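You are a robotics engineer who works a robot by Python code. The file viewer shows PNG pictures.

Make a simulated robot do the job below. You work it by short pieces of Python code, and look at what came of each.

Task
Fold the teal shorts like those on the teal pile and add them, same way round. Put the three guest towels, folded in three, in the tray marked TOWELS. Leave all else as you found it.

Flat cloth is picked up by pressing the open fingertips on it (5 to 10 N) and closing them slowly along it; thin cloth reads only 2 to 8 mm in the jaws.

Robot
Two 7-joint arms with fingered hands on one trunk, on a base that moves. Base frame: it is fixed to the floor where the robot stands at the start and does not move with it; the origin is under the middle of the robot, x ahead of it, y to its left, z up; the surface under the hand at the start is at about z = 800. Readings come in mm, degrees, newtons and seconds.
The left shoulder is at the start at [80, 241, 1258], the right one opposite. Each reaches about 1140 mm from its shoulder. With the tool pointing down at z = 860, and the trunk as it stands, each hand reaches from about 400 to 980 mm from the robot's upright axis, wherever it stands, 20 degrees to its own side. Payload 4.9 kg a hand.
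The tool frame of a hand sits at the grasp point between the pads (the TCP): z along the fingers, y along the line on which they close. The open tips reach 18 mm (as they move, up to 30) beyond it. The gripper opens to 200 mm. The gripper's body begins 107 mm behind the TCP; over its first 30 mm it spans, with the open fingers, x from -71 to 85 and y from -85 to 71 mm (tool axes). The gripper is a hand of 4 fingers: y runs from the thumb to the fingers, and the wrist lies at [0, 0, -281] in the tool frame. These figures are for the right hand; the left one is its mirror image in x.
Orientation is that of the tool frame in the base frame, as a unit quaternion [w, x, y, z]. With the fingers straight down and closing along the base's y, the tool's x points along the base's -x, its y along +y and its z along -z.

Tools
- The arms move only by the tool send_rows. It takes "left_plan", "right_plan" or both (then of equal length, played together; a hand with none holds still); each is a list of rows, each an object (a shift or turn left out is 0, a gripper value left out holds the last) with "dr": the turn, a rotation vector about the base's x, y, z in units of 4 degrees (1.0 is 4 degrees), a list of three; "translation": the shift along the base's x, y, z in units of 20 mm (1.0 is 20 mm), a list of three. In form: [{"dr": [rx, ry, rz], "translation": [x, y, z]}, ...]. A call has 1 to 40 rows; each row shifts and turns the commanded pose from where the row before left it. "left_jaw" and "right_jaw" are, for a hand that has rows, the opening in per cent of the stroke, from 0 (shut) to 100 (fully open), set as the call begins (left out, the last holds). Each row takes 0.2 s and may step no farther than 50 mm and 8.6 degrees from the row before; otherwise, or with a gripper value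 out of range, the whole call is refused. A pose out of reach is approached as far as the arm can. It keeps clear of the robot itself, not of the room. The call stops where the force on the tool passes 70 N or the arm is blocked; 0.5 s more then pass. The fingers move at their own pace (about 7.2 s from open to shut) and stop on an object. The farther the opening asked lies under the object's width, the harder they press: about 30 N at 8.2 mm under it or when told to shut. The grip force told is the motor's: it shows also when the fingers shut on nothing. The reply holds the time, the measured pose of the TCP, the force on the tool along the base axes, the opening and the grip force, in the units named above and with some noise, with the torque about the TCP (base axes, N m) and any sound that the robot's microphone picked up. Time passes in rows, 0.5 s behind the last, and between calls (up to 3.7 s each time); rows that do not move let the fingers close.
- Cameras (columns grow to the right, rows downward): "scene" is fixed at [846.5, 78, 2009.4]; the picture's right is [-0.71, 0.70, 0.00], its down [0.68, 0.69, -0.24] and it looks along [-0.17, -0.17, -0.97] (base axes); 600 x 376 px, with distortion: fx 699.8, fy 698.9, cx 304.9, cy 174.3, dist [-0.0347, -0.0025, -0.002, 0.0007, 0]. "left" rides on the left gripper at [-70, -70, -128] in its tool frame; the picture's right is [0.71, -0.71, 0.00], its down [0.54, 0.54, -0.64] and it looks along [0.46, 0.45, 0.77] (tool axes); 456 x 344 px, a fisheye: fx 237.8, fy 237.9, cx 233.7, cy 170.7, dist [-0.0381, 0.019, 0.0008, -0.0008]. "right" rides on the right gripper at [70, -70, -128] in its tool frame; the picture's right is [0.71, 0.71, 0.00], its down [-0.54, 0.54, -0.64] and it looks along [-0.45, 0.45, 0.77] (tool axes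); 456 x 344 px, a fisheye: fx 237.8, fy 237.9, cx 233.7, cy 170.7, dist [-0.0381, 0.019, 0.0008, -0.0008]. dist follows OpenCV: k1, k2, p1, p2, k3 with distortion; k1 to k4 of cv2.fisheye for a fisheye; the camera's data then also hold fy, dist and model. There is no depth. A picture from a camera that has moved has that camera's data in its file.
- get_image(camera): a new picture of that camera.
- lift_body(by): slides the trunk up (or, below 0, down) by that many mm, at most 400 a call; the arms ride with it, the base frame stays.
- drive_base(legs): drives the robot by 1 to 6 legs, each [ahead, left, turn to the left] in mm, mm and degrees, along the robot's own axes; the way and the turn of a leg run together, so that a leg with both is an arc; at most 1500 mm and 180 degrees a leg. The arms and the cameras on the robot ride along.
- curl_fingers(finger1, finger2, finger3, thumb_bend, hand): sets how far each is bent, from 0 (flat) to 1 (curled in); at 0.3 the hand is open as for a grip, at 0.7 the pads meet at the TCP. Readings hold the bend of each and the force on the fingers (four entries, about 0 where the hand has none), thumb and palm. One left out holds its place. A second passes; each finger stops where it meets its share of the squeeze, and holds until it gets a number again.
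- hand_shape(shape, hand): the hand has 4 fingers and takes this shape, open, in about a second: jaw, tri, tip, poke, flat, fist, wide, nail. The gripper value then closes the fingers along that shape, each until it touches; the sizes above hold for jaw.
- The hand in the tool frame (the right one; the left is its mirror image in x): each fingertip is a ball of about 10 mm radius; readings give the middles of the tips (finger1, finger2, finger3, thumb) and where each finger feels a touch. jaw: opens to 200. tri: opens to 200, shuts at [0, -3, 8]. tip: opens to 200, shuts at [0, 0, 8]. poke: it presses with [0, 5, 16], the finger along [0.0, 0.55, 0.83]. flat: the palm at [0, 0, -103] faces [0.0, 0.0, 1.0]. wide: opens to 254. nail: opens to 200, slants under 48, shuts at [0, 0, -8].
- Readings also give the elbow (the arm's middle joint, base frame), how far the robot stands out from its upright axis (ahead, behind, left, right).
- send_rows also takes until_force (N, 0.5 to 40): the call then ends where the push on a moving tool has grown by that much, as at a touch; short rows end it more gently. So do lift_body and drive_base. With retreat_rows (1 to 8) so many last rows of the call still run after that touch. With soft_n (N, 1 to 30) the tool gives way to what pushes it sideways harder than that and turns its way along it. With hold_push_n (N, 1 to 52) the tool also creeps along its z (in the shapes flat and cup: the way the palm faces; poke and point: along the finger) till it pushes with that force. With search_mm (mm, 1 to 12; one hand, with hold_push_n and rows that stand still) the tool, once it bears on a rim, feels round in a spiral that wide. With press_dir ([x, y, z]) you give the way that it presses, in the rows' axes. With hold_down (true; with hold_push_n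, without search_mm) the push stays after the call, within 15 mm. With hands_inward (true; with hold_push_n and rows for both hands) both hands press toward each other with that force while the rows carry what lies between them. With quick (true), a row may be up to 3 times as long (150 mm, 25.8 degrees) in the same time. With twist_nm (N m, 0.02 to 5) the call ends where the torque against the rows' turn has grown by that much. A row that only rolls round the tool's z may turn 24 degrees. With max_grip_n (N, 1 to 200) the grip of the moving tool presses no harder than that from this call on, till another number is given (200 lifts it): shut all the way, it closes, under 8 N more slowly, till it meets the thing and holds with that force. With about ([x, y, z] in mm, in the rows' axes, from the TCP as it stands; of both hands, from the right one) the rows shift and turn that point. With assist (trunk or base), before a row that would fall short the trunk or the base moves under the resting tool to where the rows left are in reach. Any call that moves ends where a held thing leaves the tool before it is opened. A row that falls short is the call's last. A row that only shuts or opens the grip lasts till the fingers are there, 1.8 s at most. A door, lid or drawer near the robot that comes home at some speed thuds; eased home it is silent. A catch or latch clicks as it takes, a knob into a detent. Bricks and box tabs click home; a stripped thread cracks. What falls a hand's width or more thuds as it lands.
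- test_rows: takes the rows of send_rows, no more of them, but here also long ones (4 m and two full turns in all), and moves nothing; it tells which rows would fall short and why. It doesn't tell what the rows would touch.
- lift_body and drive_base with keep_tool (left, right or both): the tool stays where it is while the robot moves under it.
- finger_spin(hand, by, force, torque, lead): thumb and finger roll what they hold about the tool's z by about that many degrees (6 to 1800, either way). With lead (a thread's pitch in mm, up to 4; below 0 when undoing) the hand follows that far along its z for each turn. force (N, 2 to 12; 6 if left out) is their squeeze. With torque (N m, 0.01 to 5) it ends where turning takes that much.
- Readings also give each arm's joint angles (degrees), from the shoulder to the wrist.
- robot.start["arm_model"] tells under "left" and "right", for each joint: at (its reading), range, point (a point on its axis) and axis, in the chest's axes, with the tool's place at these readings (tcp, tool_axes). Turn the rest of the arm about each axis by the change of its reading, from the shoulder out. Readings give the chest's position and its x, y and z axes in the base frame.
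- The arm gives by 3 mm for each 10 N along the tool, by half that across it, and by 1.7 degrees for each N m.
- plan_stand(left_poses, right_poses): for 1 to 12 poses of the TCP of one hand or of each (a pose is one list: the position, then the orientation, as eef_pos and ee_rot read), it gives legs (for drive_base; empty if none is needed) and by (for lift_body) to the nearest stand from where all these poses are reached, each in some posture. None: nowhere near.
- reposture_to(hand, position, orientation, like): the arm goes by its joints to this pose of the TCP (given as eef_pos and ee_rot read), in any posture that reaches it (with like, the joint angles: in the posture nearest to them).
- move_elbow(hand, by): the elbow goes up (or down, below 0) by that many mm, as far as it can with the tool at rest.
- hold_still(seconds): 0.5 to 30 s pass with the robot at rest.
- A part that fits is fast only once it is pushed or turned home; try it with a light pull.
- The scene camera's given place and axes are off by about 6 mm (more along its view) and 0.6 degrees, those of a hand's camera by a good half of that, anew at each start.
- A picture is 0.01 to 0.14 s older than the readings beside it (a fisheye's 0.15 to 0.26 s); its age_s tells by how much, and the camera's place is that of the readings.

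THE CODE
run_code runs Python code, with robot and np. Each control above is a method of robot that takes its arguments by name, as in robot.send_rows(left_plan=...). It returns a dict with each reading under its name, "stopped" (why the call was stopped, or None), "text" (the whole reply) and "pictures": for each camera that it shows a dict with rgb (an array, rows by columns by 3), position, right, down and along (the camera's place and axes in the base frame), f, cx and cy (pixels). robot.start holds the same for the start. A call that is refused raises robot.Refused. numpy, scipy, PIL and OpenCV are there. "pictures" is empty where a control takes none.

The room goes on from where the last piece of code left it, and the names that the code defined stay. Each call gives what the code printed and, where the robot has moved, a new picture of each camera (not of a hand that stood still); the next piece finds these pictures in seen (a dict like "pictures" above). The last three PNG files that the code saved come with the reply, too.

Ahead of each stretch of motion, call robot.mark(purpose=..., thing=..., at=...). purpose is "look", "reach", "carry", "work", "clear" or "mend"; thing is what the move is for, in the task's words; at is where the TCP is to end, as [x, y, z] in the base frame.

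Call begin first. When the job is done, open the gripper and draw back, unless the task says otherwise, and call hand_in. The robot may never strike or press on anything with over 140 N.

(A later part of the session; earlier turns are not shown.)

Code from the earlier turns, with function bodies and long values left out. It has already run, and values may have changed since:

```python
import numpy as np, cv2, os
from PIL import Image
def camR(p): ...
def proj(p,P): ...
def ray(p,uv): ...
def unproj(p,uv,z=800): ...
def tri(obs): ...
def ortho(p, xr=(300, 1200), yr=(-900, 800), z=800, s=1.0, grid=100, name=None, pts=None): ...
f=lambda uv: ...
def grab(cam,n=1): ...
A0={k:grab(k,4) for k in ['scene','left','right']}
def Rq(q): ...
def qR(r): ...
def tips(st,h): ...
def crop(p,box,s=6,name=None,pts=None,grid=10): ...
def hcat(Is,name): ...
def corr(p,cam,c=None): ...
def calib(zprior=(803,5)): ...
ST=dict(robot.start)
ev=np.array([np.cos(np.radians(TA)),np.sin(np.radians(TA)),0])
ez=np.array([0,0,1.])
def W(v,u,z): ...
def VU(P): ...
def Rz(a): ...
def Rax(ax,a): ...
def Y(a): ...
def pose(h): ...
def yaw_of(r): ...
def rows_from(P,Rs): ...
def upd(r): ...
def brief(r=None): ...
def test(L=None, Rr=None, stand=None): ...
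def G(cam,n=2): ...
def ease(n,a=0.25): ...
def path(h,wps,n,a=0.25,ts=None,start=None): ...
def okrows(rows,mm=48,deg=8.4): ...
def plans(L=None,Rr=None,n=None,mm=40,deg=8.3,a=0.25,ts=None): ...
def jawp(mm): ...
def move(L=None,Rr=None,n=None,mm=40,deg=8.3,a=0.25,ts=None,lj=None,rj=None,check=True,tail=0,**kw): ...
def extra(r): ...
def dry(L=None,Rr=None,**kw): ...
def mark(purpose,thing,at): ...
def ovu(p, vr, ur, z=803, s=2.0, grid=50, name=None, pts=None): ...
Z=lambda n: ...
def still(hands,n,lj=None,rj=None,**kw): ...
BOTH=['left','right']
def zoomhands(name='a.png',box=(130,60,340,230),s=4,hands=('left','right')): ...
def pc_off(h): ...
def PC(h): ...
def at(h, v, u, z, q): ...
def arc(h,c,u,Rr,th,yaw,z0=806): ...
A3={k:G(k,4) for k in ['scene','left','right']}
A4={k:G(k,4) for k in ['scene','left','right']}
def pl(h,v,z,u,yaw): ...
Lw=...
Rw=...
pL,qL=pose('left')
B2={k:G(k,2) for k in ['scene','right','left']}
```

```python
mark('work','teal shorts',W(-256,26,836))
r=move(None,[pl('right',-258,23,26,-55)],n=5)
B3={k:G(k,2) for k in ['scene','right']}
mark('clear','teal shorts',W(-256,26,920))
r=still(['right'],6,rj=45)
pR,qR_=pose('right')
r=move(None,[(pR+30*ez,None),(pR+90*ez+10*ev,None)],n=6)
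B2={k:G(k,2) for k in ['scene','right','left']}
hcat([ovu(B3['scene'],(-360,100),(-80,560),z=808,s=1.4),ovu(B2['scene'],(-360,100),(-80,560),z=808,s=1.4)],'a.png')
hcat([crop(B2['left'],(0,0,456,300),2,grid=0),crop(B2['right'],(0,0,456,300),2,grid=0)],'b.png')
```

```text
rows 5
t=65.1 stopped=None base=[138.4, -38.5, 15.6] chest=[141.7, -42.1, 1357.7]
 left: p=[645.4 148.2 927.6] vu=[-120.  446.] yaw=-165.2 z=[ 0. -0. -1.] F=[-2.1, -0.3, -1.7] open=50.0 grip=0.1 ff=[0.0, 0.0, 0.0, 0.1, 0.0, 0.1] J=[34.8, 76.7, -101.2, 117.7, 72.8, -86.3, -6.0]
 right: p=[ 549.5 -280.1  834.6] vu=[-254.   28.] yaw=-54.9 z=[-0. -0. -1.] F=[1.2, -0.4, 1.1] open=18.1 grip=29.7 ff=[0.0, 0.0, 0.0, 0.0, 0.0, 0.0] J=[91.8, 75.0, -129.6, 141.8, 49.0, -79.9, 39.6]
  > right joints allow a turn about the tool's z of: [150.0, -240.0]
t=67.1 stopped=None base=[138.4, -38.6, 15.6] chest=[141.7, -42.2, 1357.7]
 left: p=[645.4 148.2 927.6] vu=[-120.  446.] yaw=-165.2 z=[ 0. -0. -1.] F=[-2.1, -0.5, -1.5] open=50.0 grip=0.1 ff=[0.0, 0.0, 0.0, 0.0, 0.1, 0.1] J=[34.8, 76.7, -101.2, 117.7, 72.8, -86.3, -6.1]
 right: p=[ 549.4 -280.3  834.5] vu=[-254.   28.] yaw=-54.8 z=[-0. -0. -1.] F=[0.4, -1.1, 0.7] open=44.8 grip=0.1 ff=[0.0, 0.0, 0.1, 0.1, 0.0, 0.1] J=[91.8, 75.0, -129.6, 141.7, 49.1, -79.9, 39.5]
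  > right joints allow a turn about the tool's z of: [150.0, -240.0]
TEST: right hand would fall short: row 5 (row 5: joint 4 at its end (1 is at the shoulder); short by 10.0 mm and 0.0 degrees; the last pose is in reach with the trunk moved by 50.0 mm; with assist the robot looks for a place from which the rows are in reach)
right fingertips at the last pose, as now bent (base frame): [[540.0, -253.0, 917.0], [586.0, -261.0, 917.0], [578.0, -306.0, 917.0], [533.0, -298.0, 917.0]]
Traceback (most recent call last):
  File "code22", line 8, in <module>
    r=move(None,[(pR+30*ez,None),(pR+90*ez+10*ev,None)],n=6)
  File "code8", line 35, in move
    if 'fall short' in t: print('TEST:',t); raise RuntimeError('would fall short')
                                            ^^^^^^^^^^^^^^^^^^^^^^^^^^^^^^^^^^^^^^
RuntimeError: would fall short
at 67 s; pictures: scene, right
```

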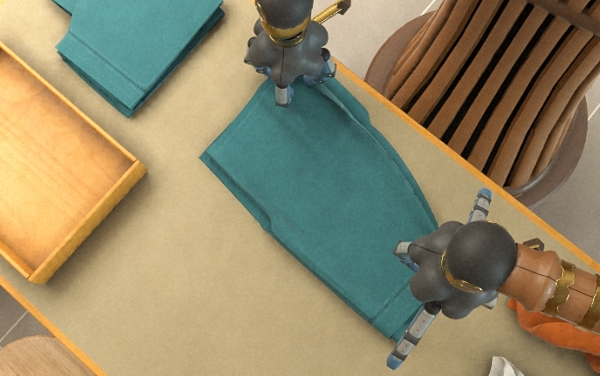

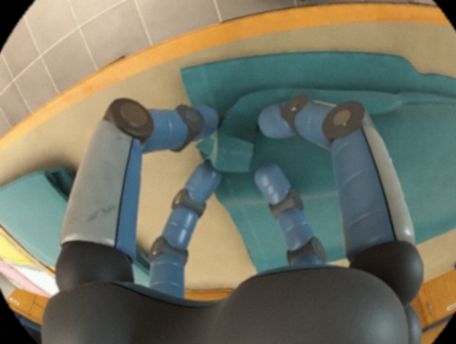

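```python
B2={k:G(k,4) for k in ['scene','right','left']}
hcat([ovu(B3['scene'],(-360,100),(-80,560),z=808,s=1.4),ovu(B2['scene'],(-360,100),(-80,560),z=808,s=1.4)],'a.png')
crop(B2['right'],(130,30,456,290),5,'b.png',grid=20)
crop(B2['left'],(0,10,330,250),5,'c.png',grid=20)
print([VU(t).round() for t in tips(ST,'right')])
```

```text
[array([-271.,   56.]), array([-225.,   44.]), array([-238.,    0.]), array([-282.,   11.])]
at 67 s; pictures: a.png, b.png, c.png
```

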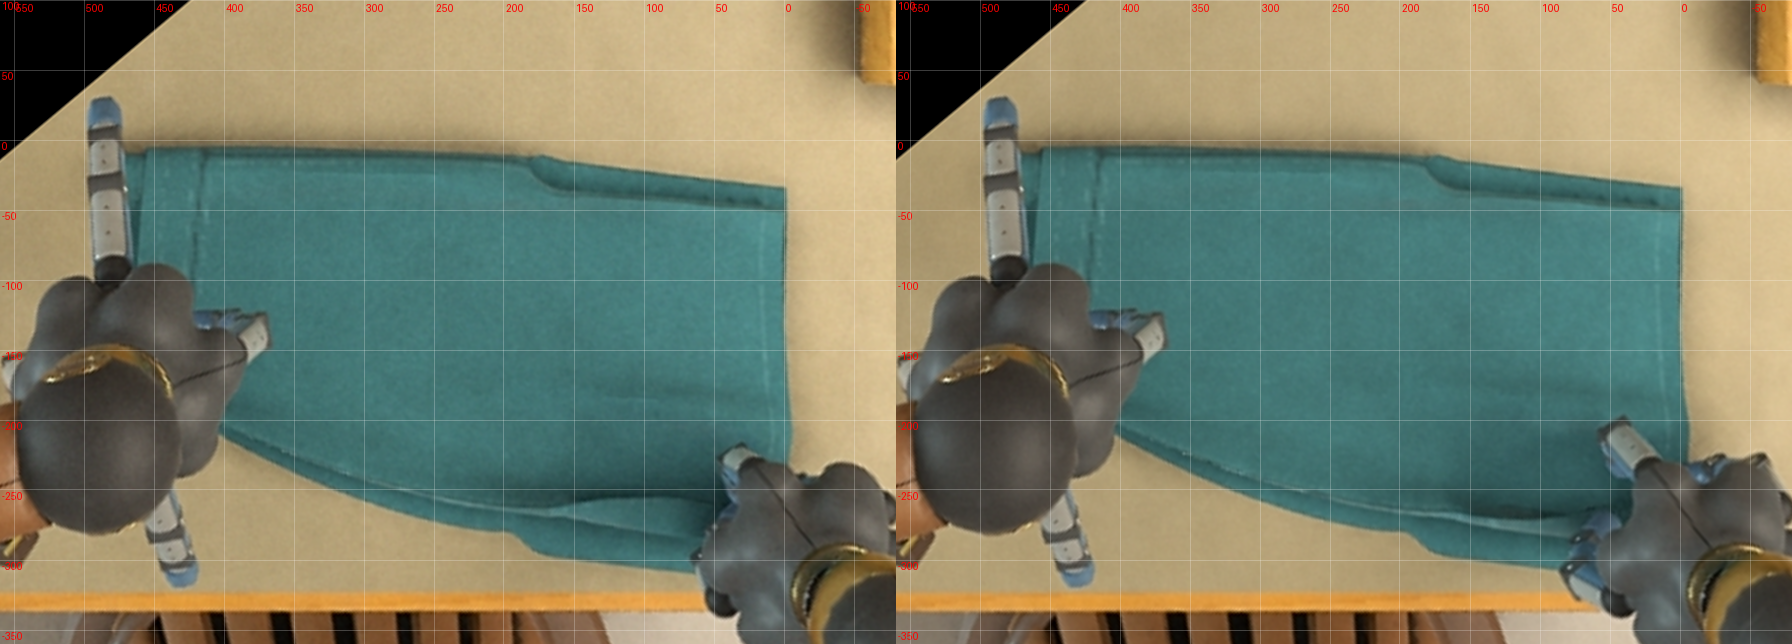

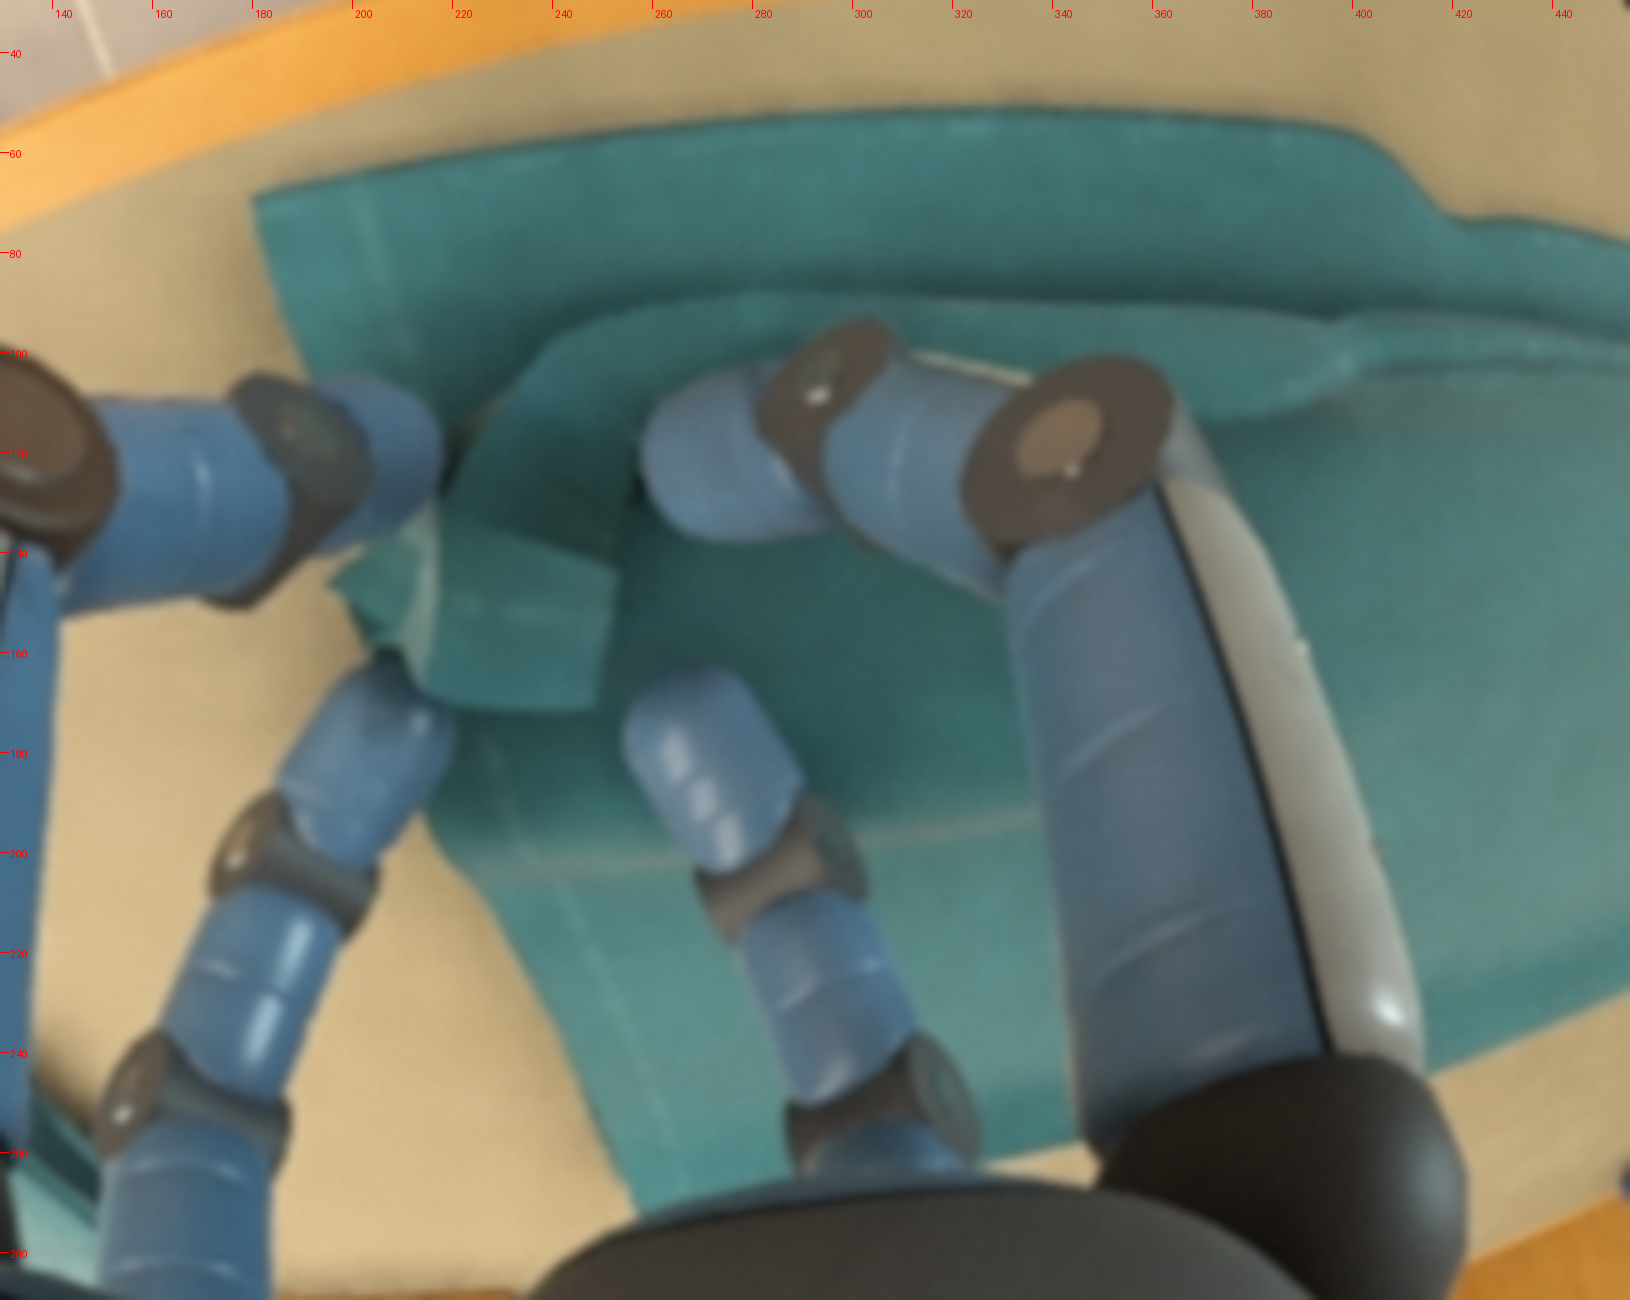

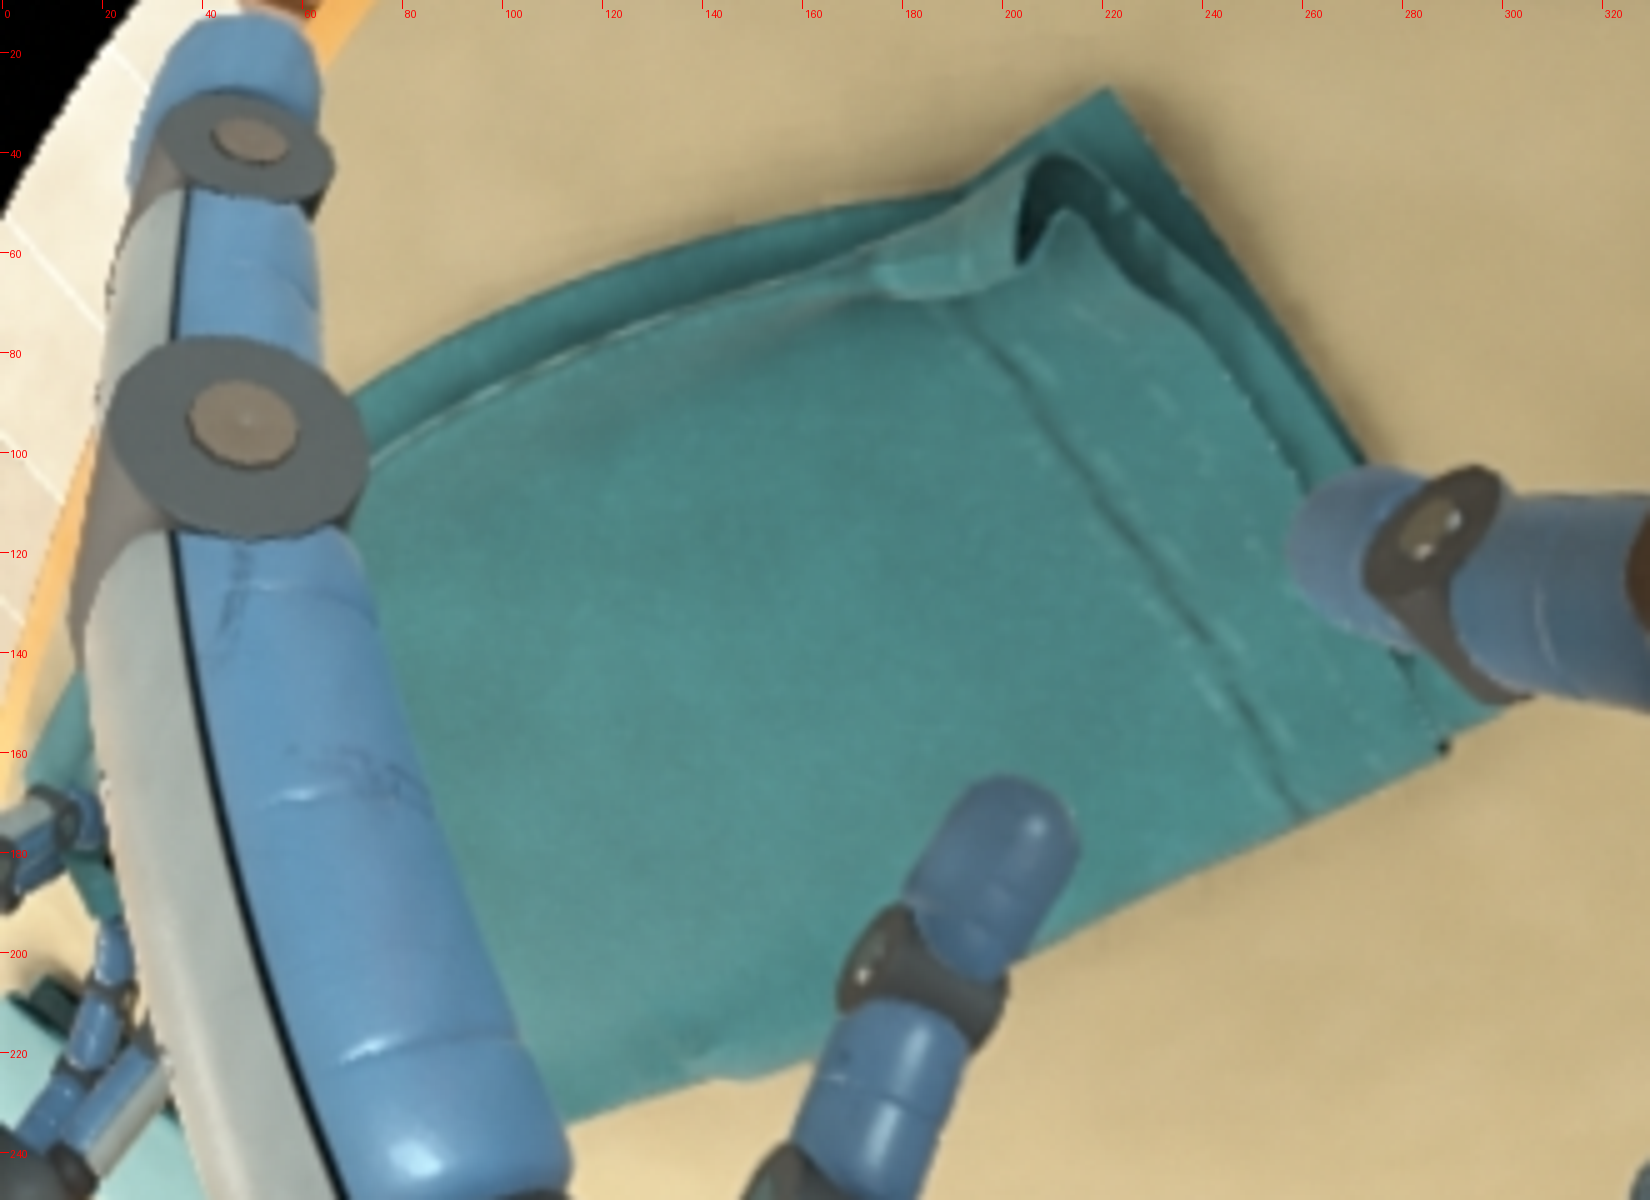

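```python
mark('work','teal shorts',W(-340,25,834))
r=upd(robot.lift_body(by=70,keep_tool='both')); brief()
qr=pose('right')[1]; ql=pose('left')[1]
Lw=[(W(-112,436,850),ql),(W(-135,434,836),ql),(W(-222,436,833),ql)]
Rw=[(W(-272,33,833),qr),(W(-295,32,832),qr),(W(-345,25,831),qr)]
r=move(Lw,Rw,n=16,ts=[0,.35,.52,1])
B2={k:G(k,3) for k in ['scene','right','left']}
ovu(B2['scene'],(-360,100),(-80,560),z=808,s=2,name='a.png')
hcat([crop(B2['left'],(0,0,456,300),2,grid=0),crop(B2['right'],(0,0,456,300),2,grid=0)],'b.png')
```

```text
t=68.9 stopped=None base=[138.4, -38.6, 15.6] chest=[141.9, -42.2, 1427.2]
 left: p=[645.6 148.3 927.8] vu=[-120.  446.] yaw=-164.7 z=[-0. -0. -1.] F=[-1.5, -1.1, 0.8] open=50.0 grip=0.0 ff=[0.0, 0.1, 0.0, 0.0, 0.0, 0.0] J=[34.6, 72.6, -106.9, 113.6, 67.0, -82.1, -7.1]
 right: p=[ 549.5 -280.5  834.3] vu=[-254.   27.] yaw=-54.8 z=[-0. -0. -1.] F=[0.3, -1.1, 1.2] open=44.8 grip=0.1 ff=[0.0, 0.0, 0.1, 0.0, 0.0, 0.0] J=[91.5, 70.7, -136.1, 134.3, 42.6, -75.3, 37.9]
rows 16
t=72.8 stopped=None base=[138.4, -38.6, 15.6] chest=[140.8, -42.3, 1428.1]
 left: p=[544.8 129.  833.2] vu=[-222.  436.] yaw=-164.8 z=[ 0. -0. -1.] F=[0.3, 0.4, -0.3] open=50.0 grip=0.0 ff=[0.0, 0.0, 0.0, 0.0, 0.1, 0.1] J=[38.5, 64.5, -120.1, 119.0, 52.5, -79.1, 0.9]
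 right: p=[ 460.8 -290.5  831.8] vu=[-343.   25.] yaw=-54.8 z=[-0. -0. -1.] F=[1.8, 0.1, 0.5] open=44.8 grip=0.1 ff=[0.0, 0.1, 0.0, 0.0, 0.1, 0.0] J=[106.7, 67.5, -146.9, 141.3, 30.8, -79.5, 33.3]
  > left joints allow a turn about the tool's z of: [200.0, -230.0]
  > right joints allow a turn about the tool's z of: [0.0, 0.0]
at 73 s; pictures: scene, right, left, a.png, b.png
```

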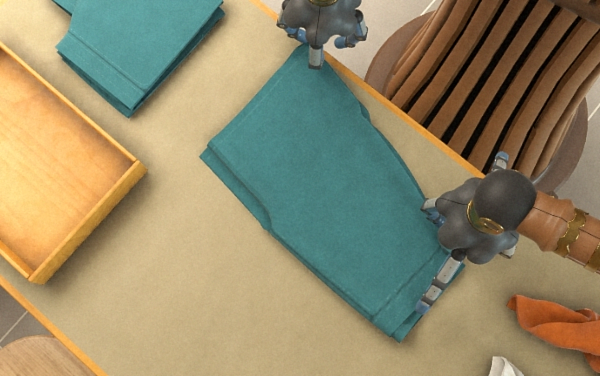

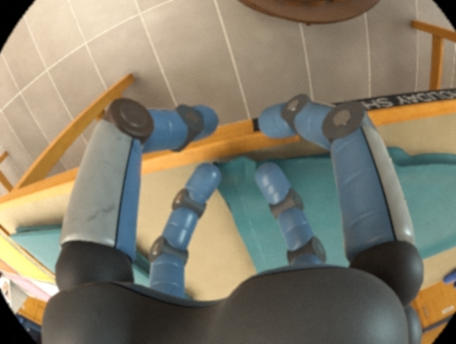

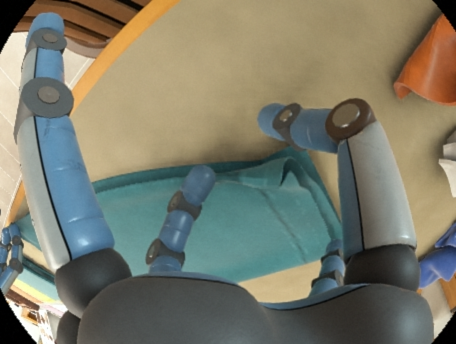

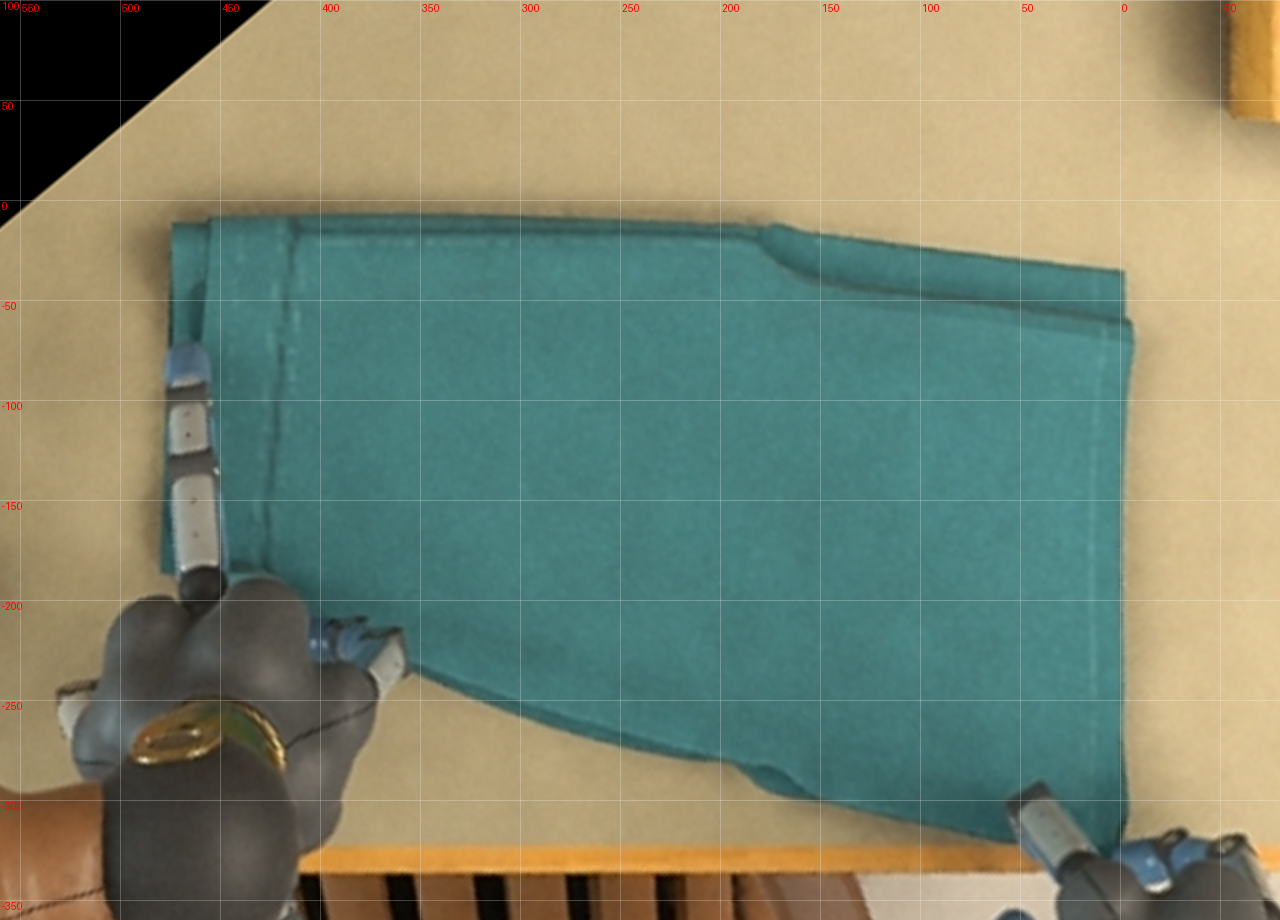

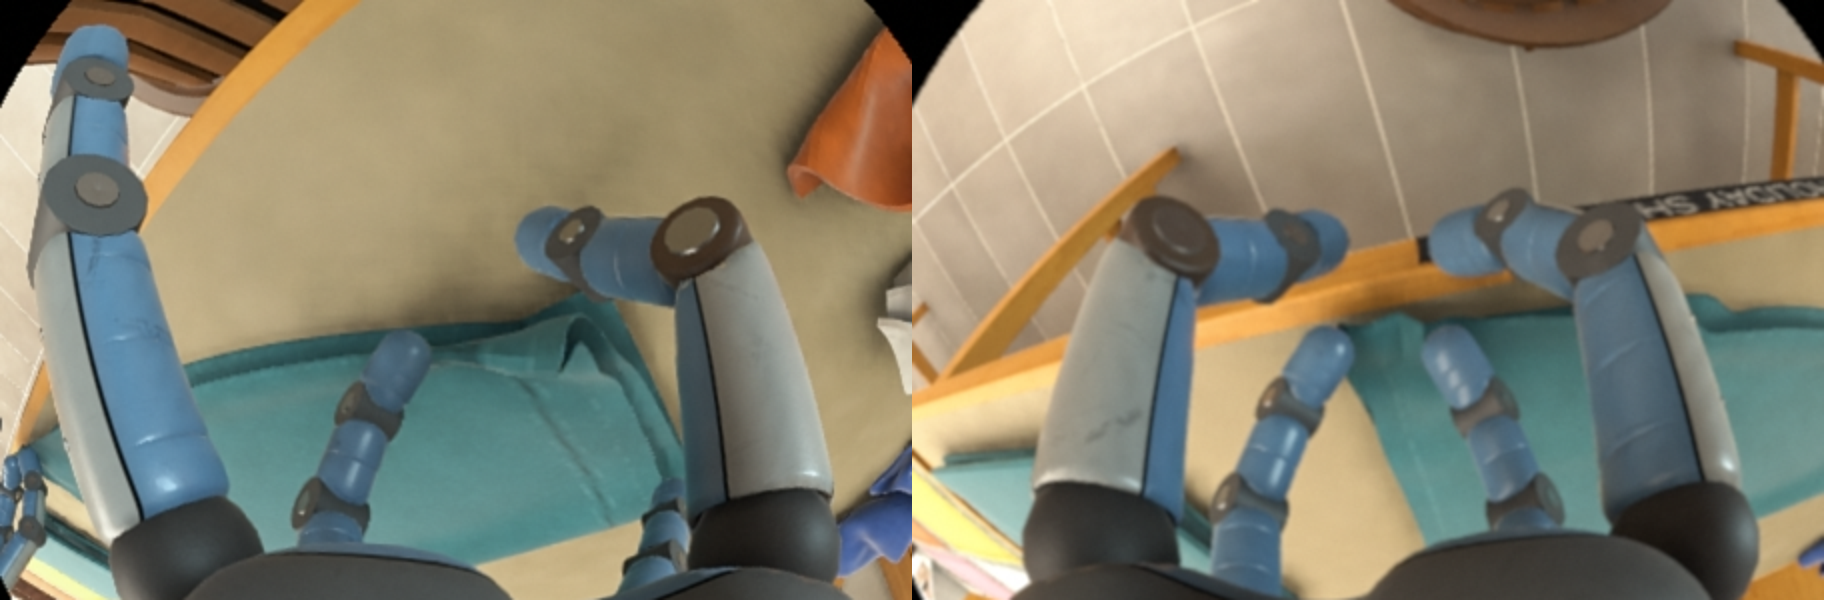

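```python
hcat([crop(B2['left'],(180,100,360,280),5,grid=20),crop(B2['right'],(170,100,350,280),5,grid=20)],'a.png')
ovu(B2['scene'],(-350,60),(-520,-100),z=830,s=2.5,name='b.png')
hcat([crop(A3['right'],(20,50,160,200),6,grid=10),crop(B2['scene'],(40,0,240,130),5,grid=10)],'c.png')
```

```text
at 73 s; pictures: a.png, b.png, c.png
```

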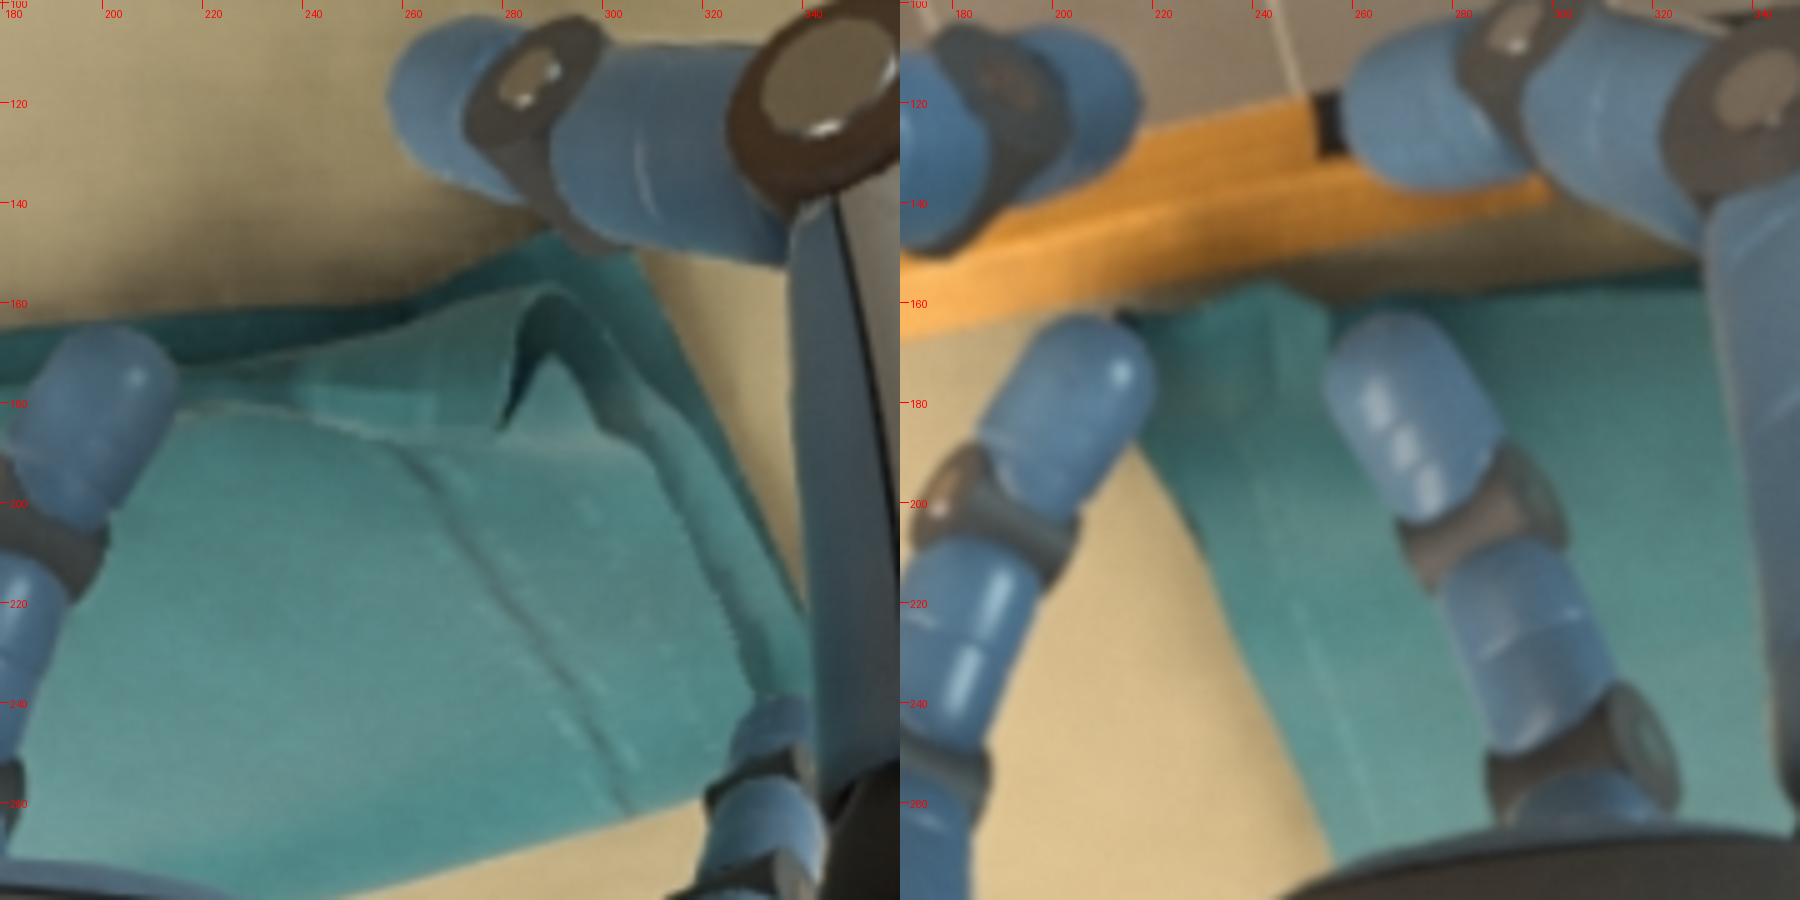

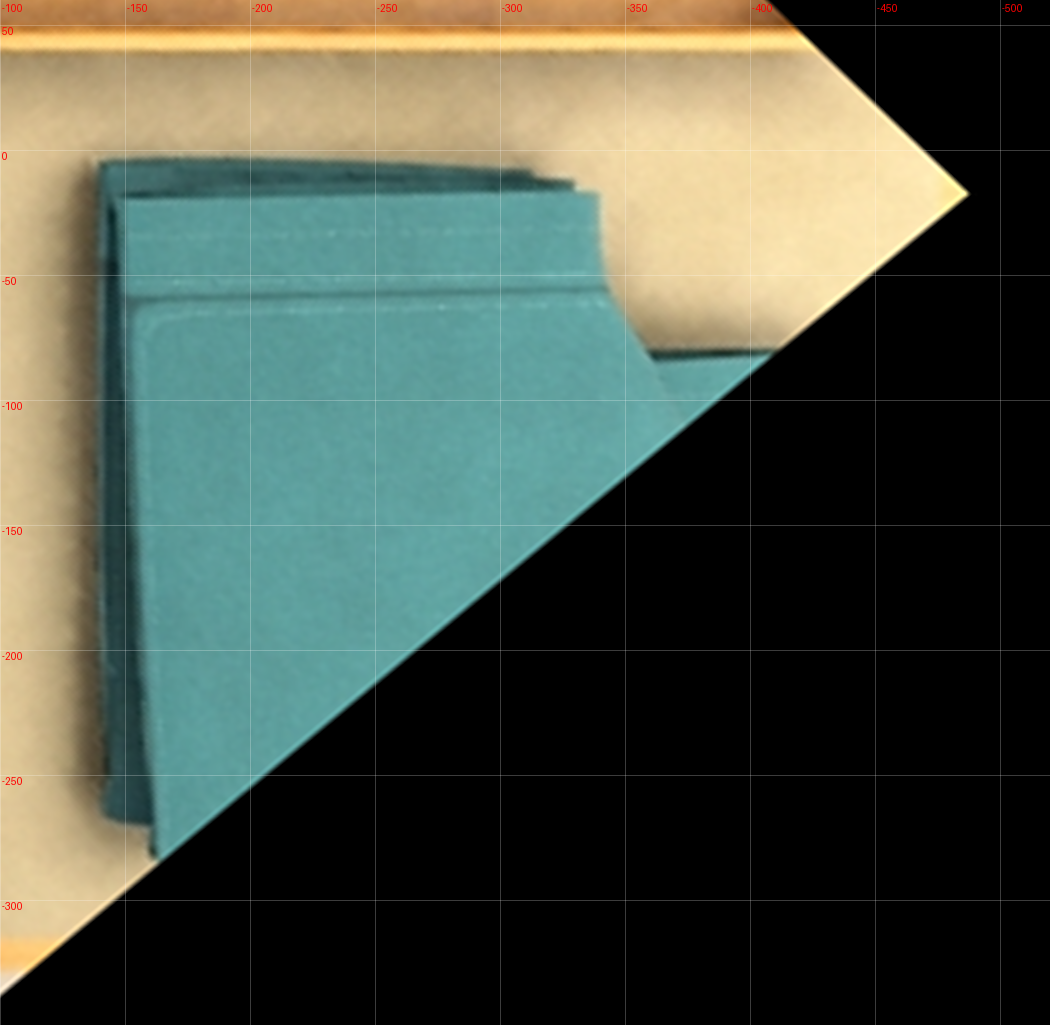

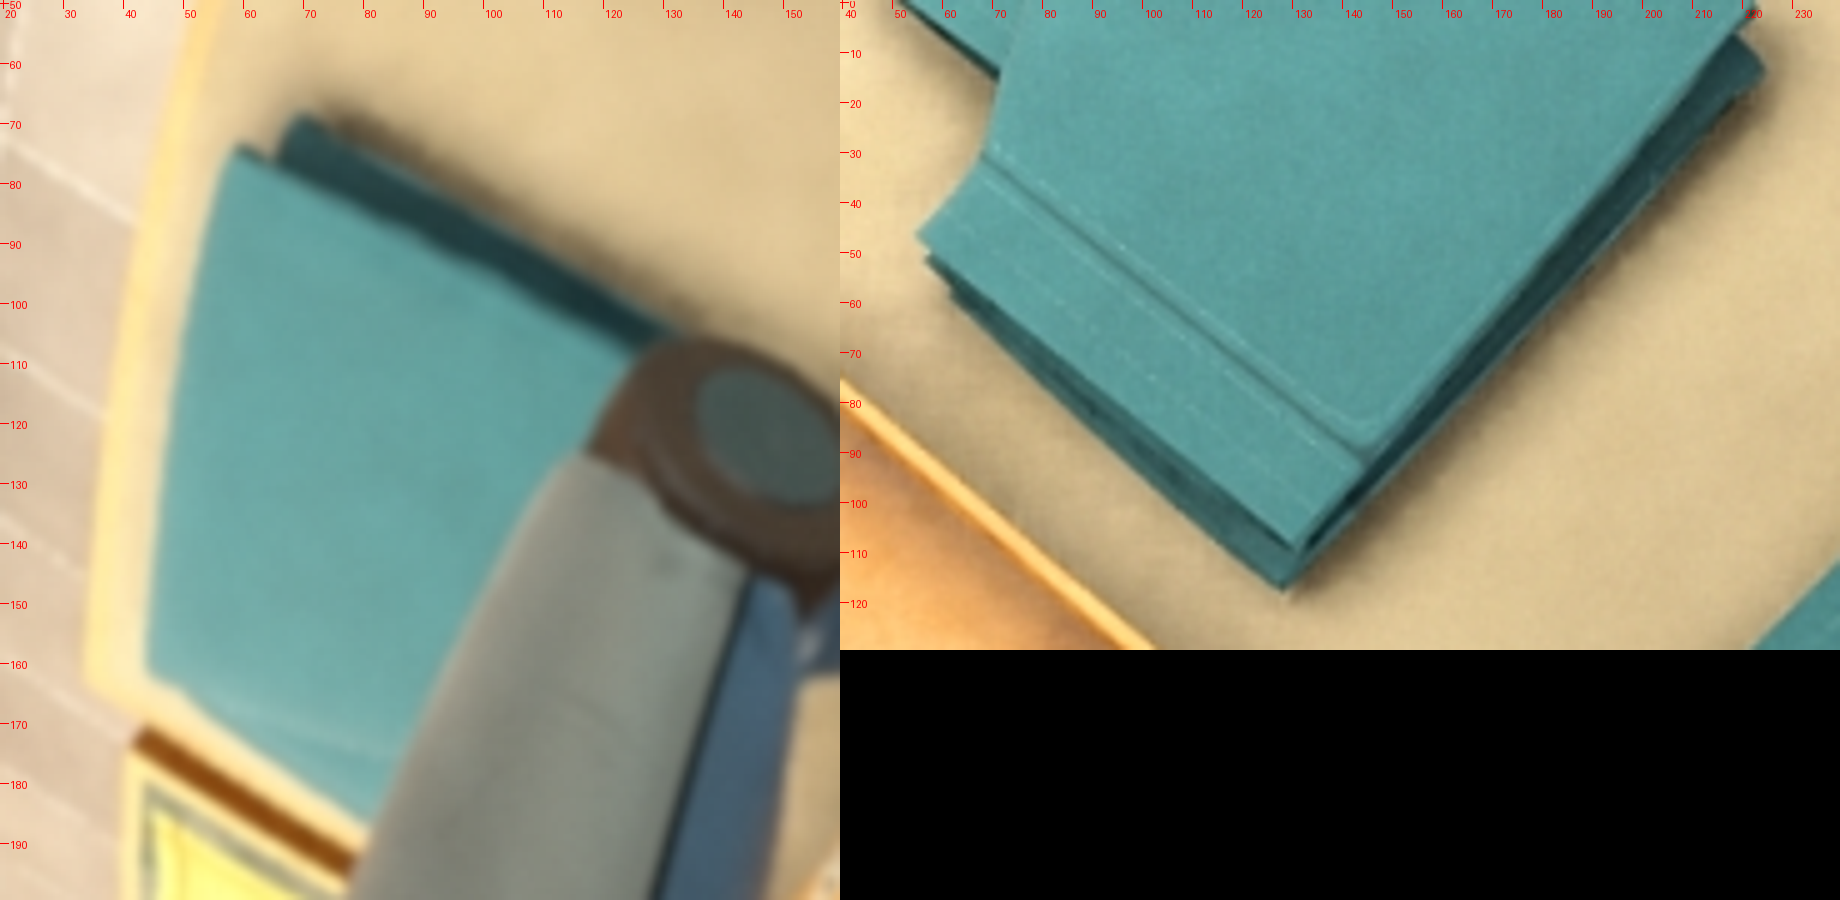

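```python
r0=corr(A0['right'],'right')
s8=G('scene',10)
def gam(I,g=0.6): return Image.fromarray((255*(np.array(I)/255.)**g).astype(np.uint8))
hcat([gam(ovu(r0,(-120,60),(-380,-110),z=830,s=3.3)),gam(ovu(s8,(-120,60),(-380,-110),z=830,s=3.3))],'a.png')
hcat([gam(crop(r0,(0,0,170,130),6,grid=10)),gam(crop(s8,(45,30,155,125),8,grid=10))],'b.png')
hcat([gam(crop(A4['right'],(0,160,170,300),5,grid=10)),gam(crop(G('right',4),(0,190,170,330),5,grid=10))],'c.png')
print(tri([(s8,(54.5,46.3)),(r0,(10.5,56.5))]))
print(tri([(s8,(67.5,30.5)),(r0,(13,32))]))
print(tri([(s8,(222,2)),(A3['right'],(58.5,73.5))]))
print(tri([(s8,(224.5,13)),(A3['right'],(69.5,68.5))]))
```

```text
(array([ 819.0025666 , -624.84131101,  824.88750171]), [2.6, 2.6])
(array([ 781.1107215 , -634.28312771,  823.46111997]), [1.2, 1.2])
(array([ 537.86963878, -473.16576147,  823.99587022]), [0.4, 0.4])
(array([ 543.13525393, -468.1586408 ,  793.63118944]), [1.1, 1.1])
at 73 s; pictures: a.png, b.png, c.png
```

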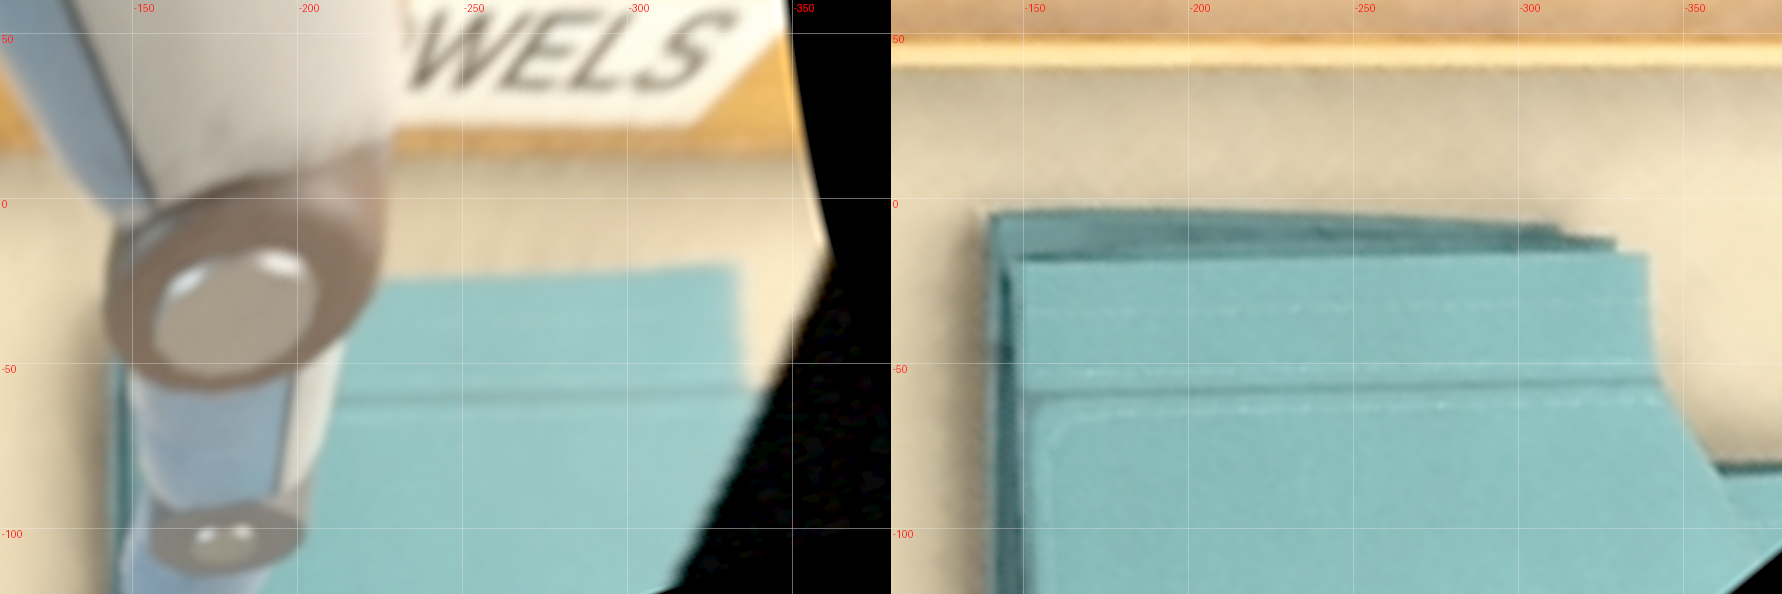

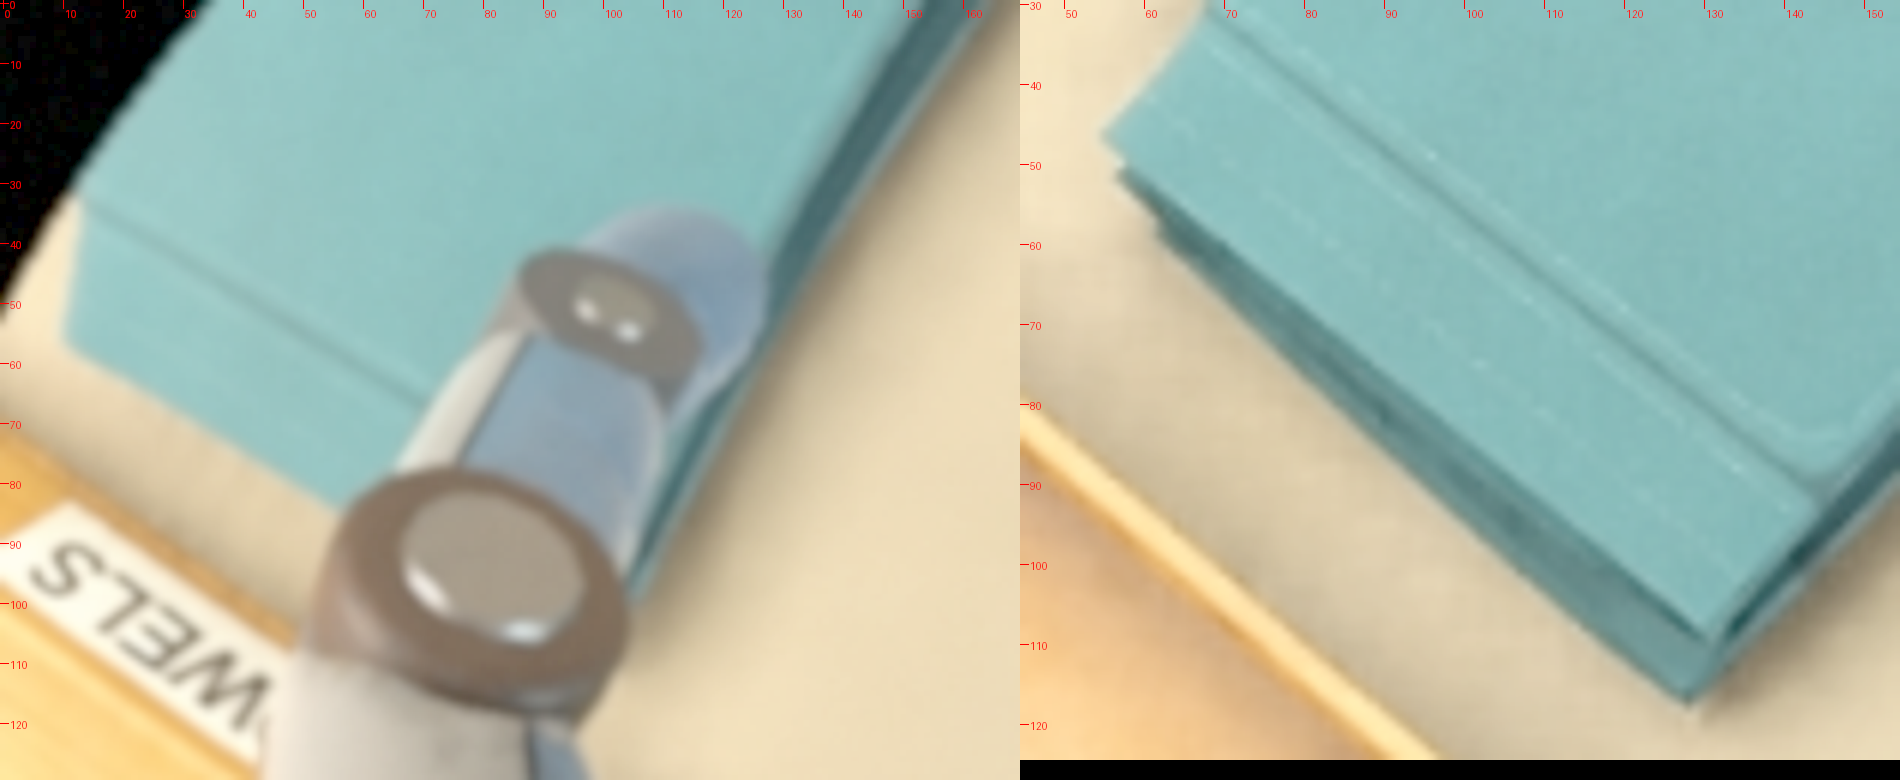

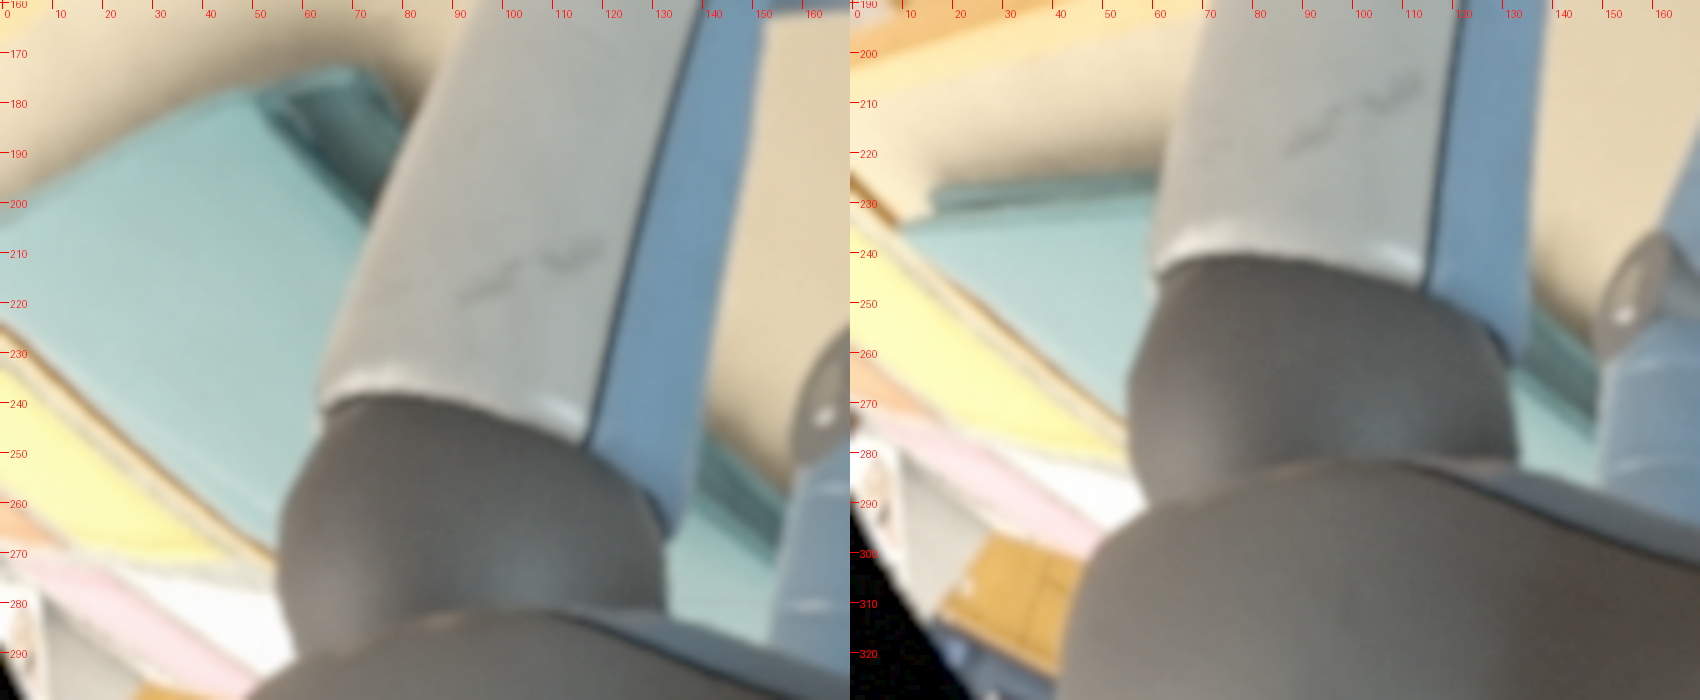

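```python
def enh(I,k=3.0):
    a=np.array(I).astype(np.float32).mean(2); b=cv2.GaussianBlur(a,(0,0),25)
    return Image.fromarray(np.clip(128+k*(a-b)*2,0,255).astype(np.uint8)).convert('RGB')
s00=corr(A0['scene'],'scene')
I1=enh(ovu(s00,(-110,110),(170,500),z=806,s=2.6,grid=0))
I2=enh(ovu(s8,(-210,10),(170,500),z=812,s=2.6,grid=0))
hcat([I1,I2],'a.png')
hcat([enh(ovu(s8,(-290,10),(-400,-120),z=824,s=2.8,grid=0)),enh(crop(A3['left'],(100,0,300,150),5,grid=0))],'b.png')
```

```text
at 73 s; pictures: a.png, b.png
```

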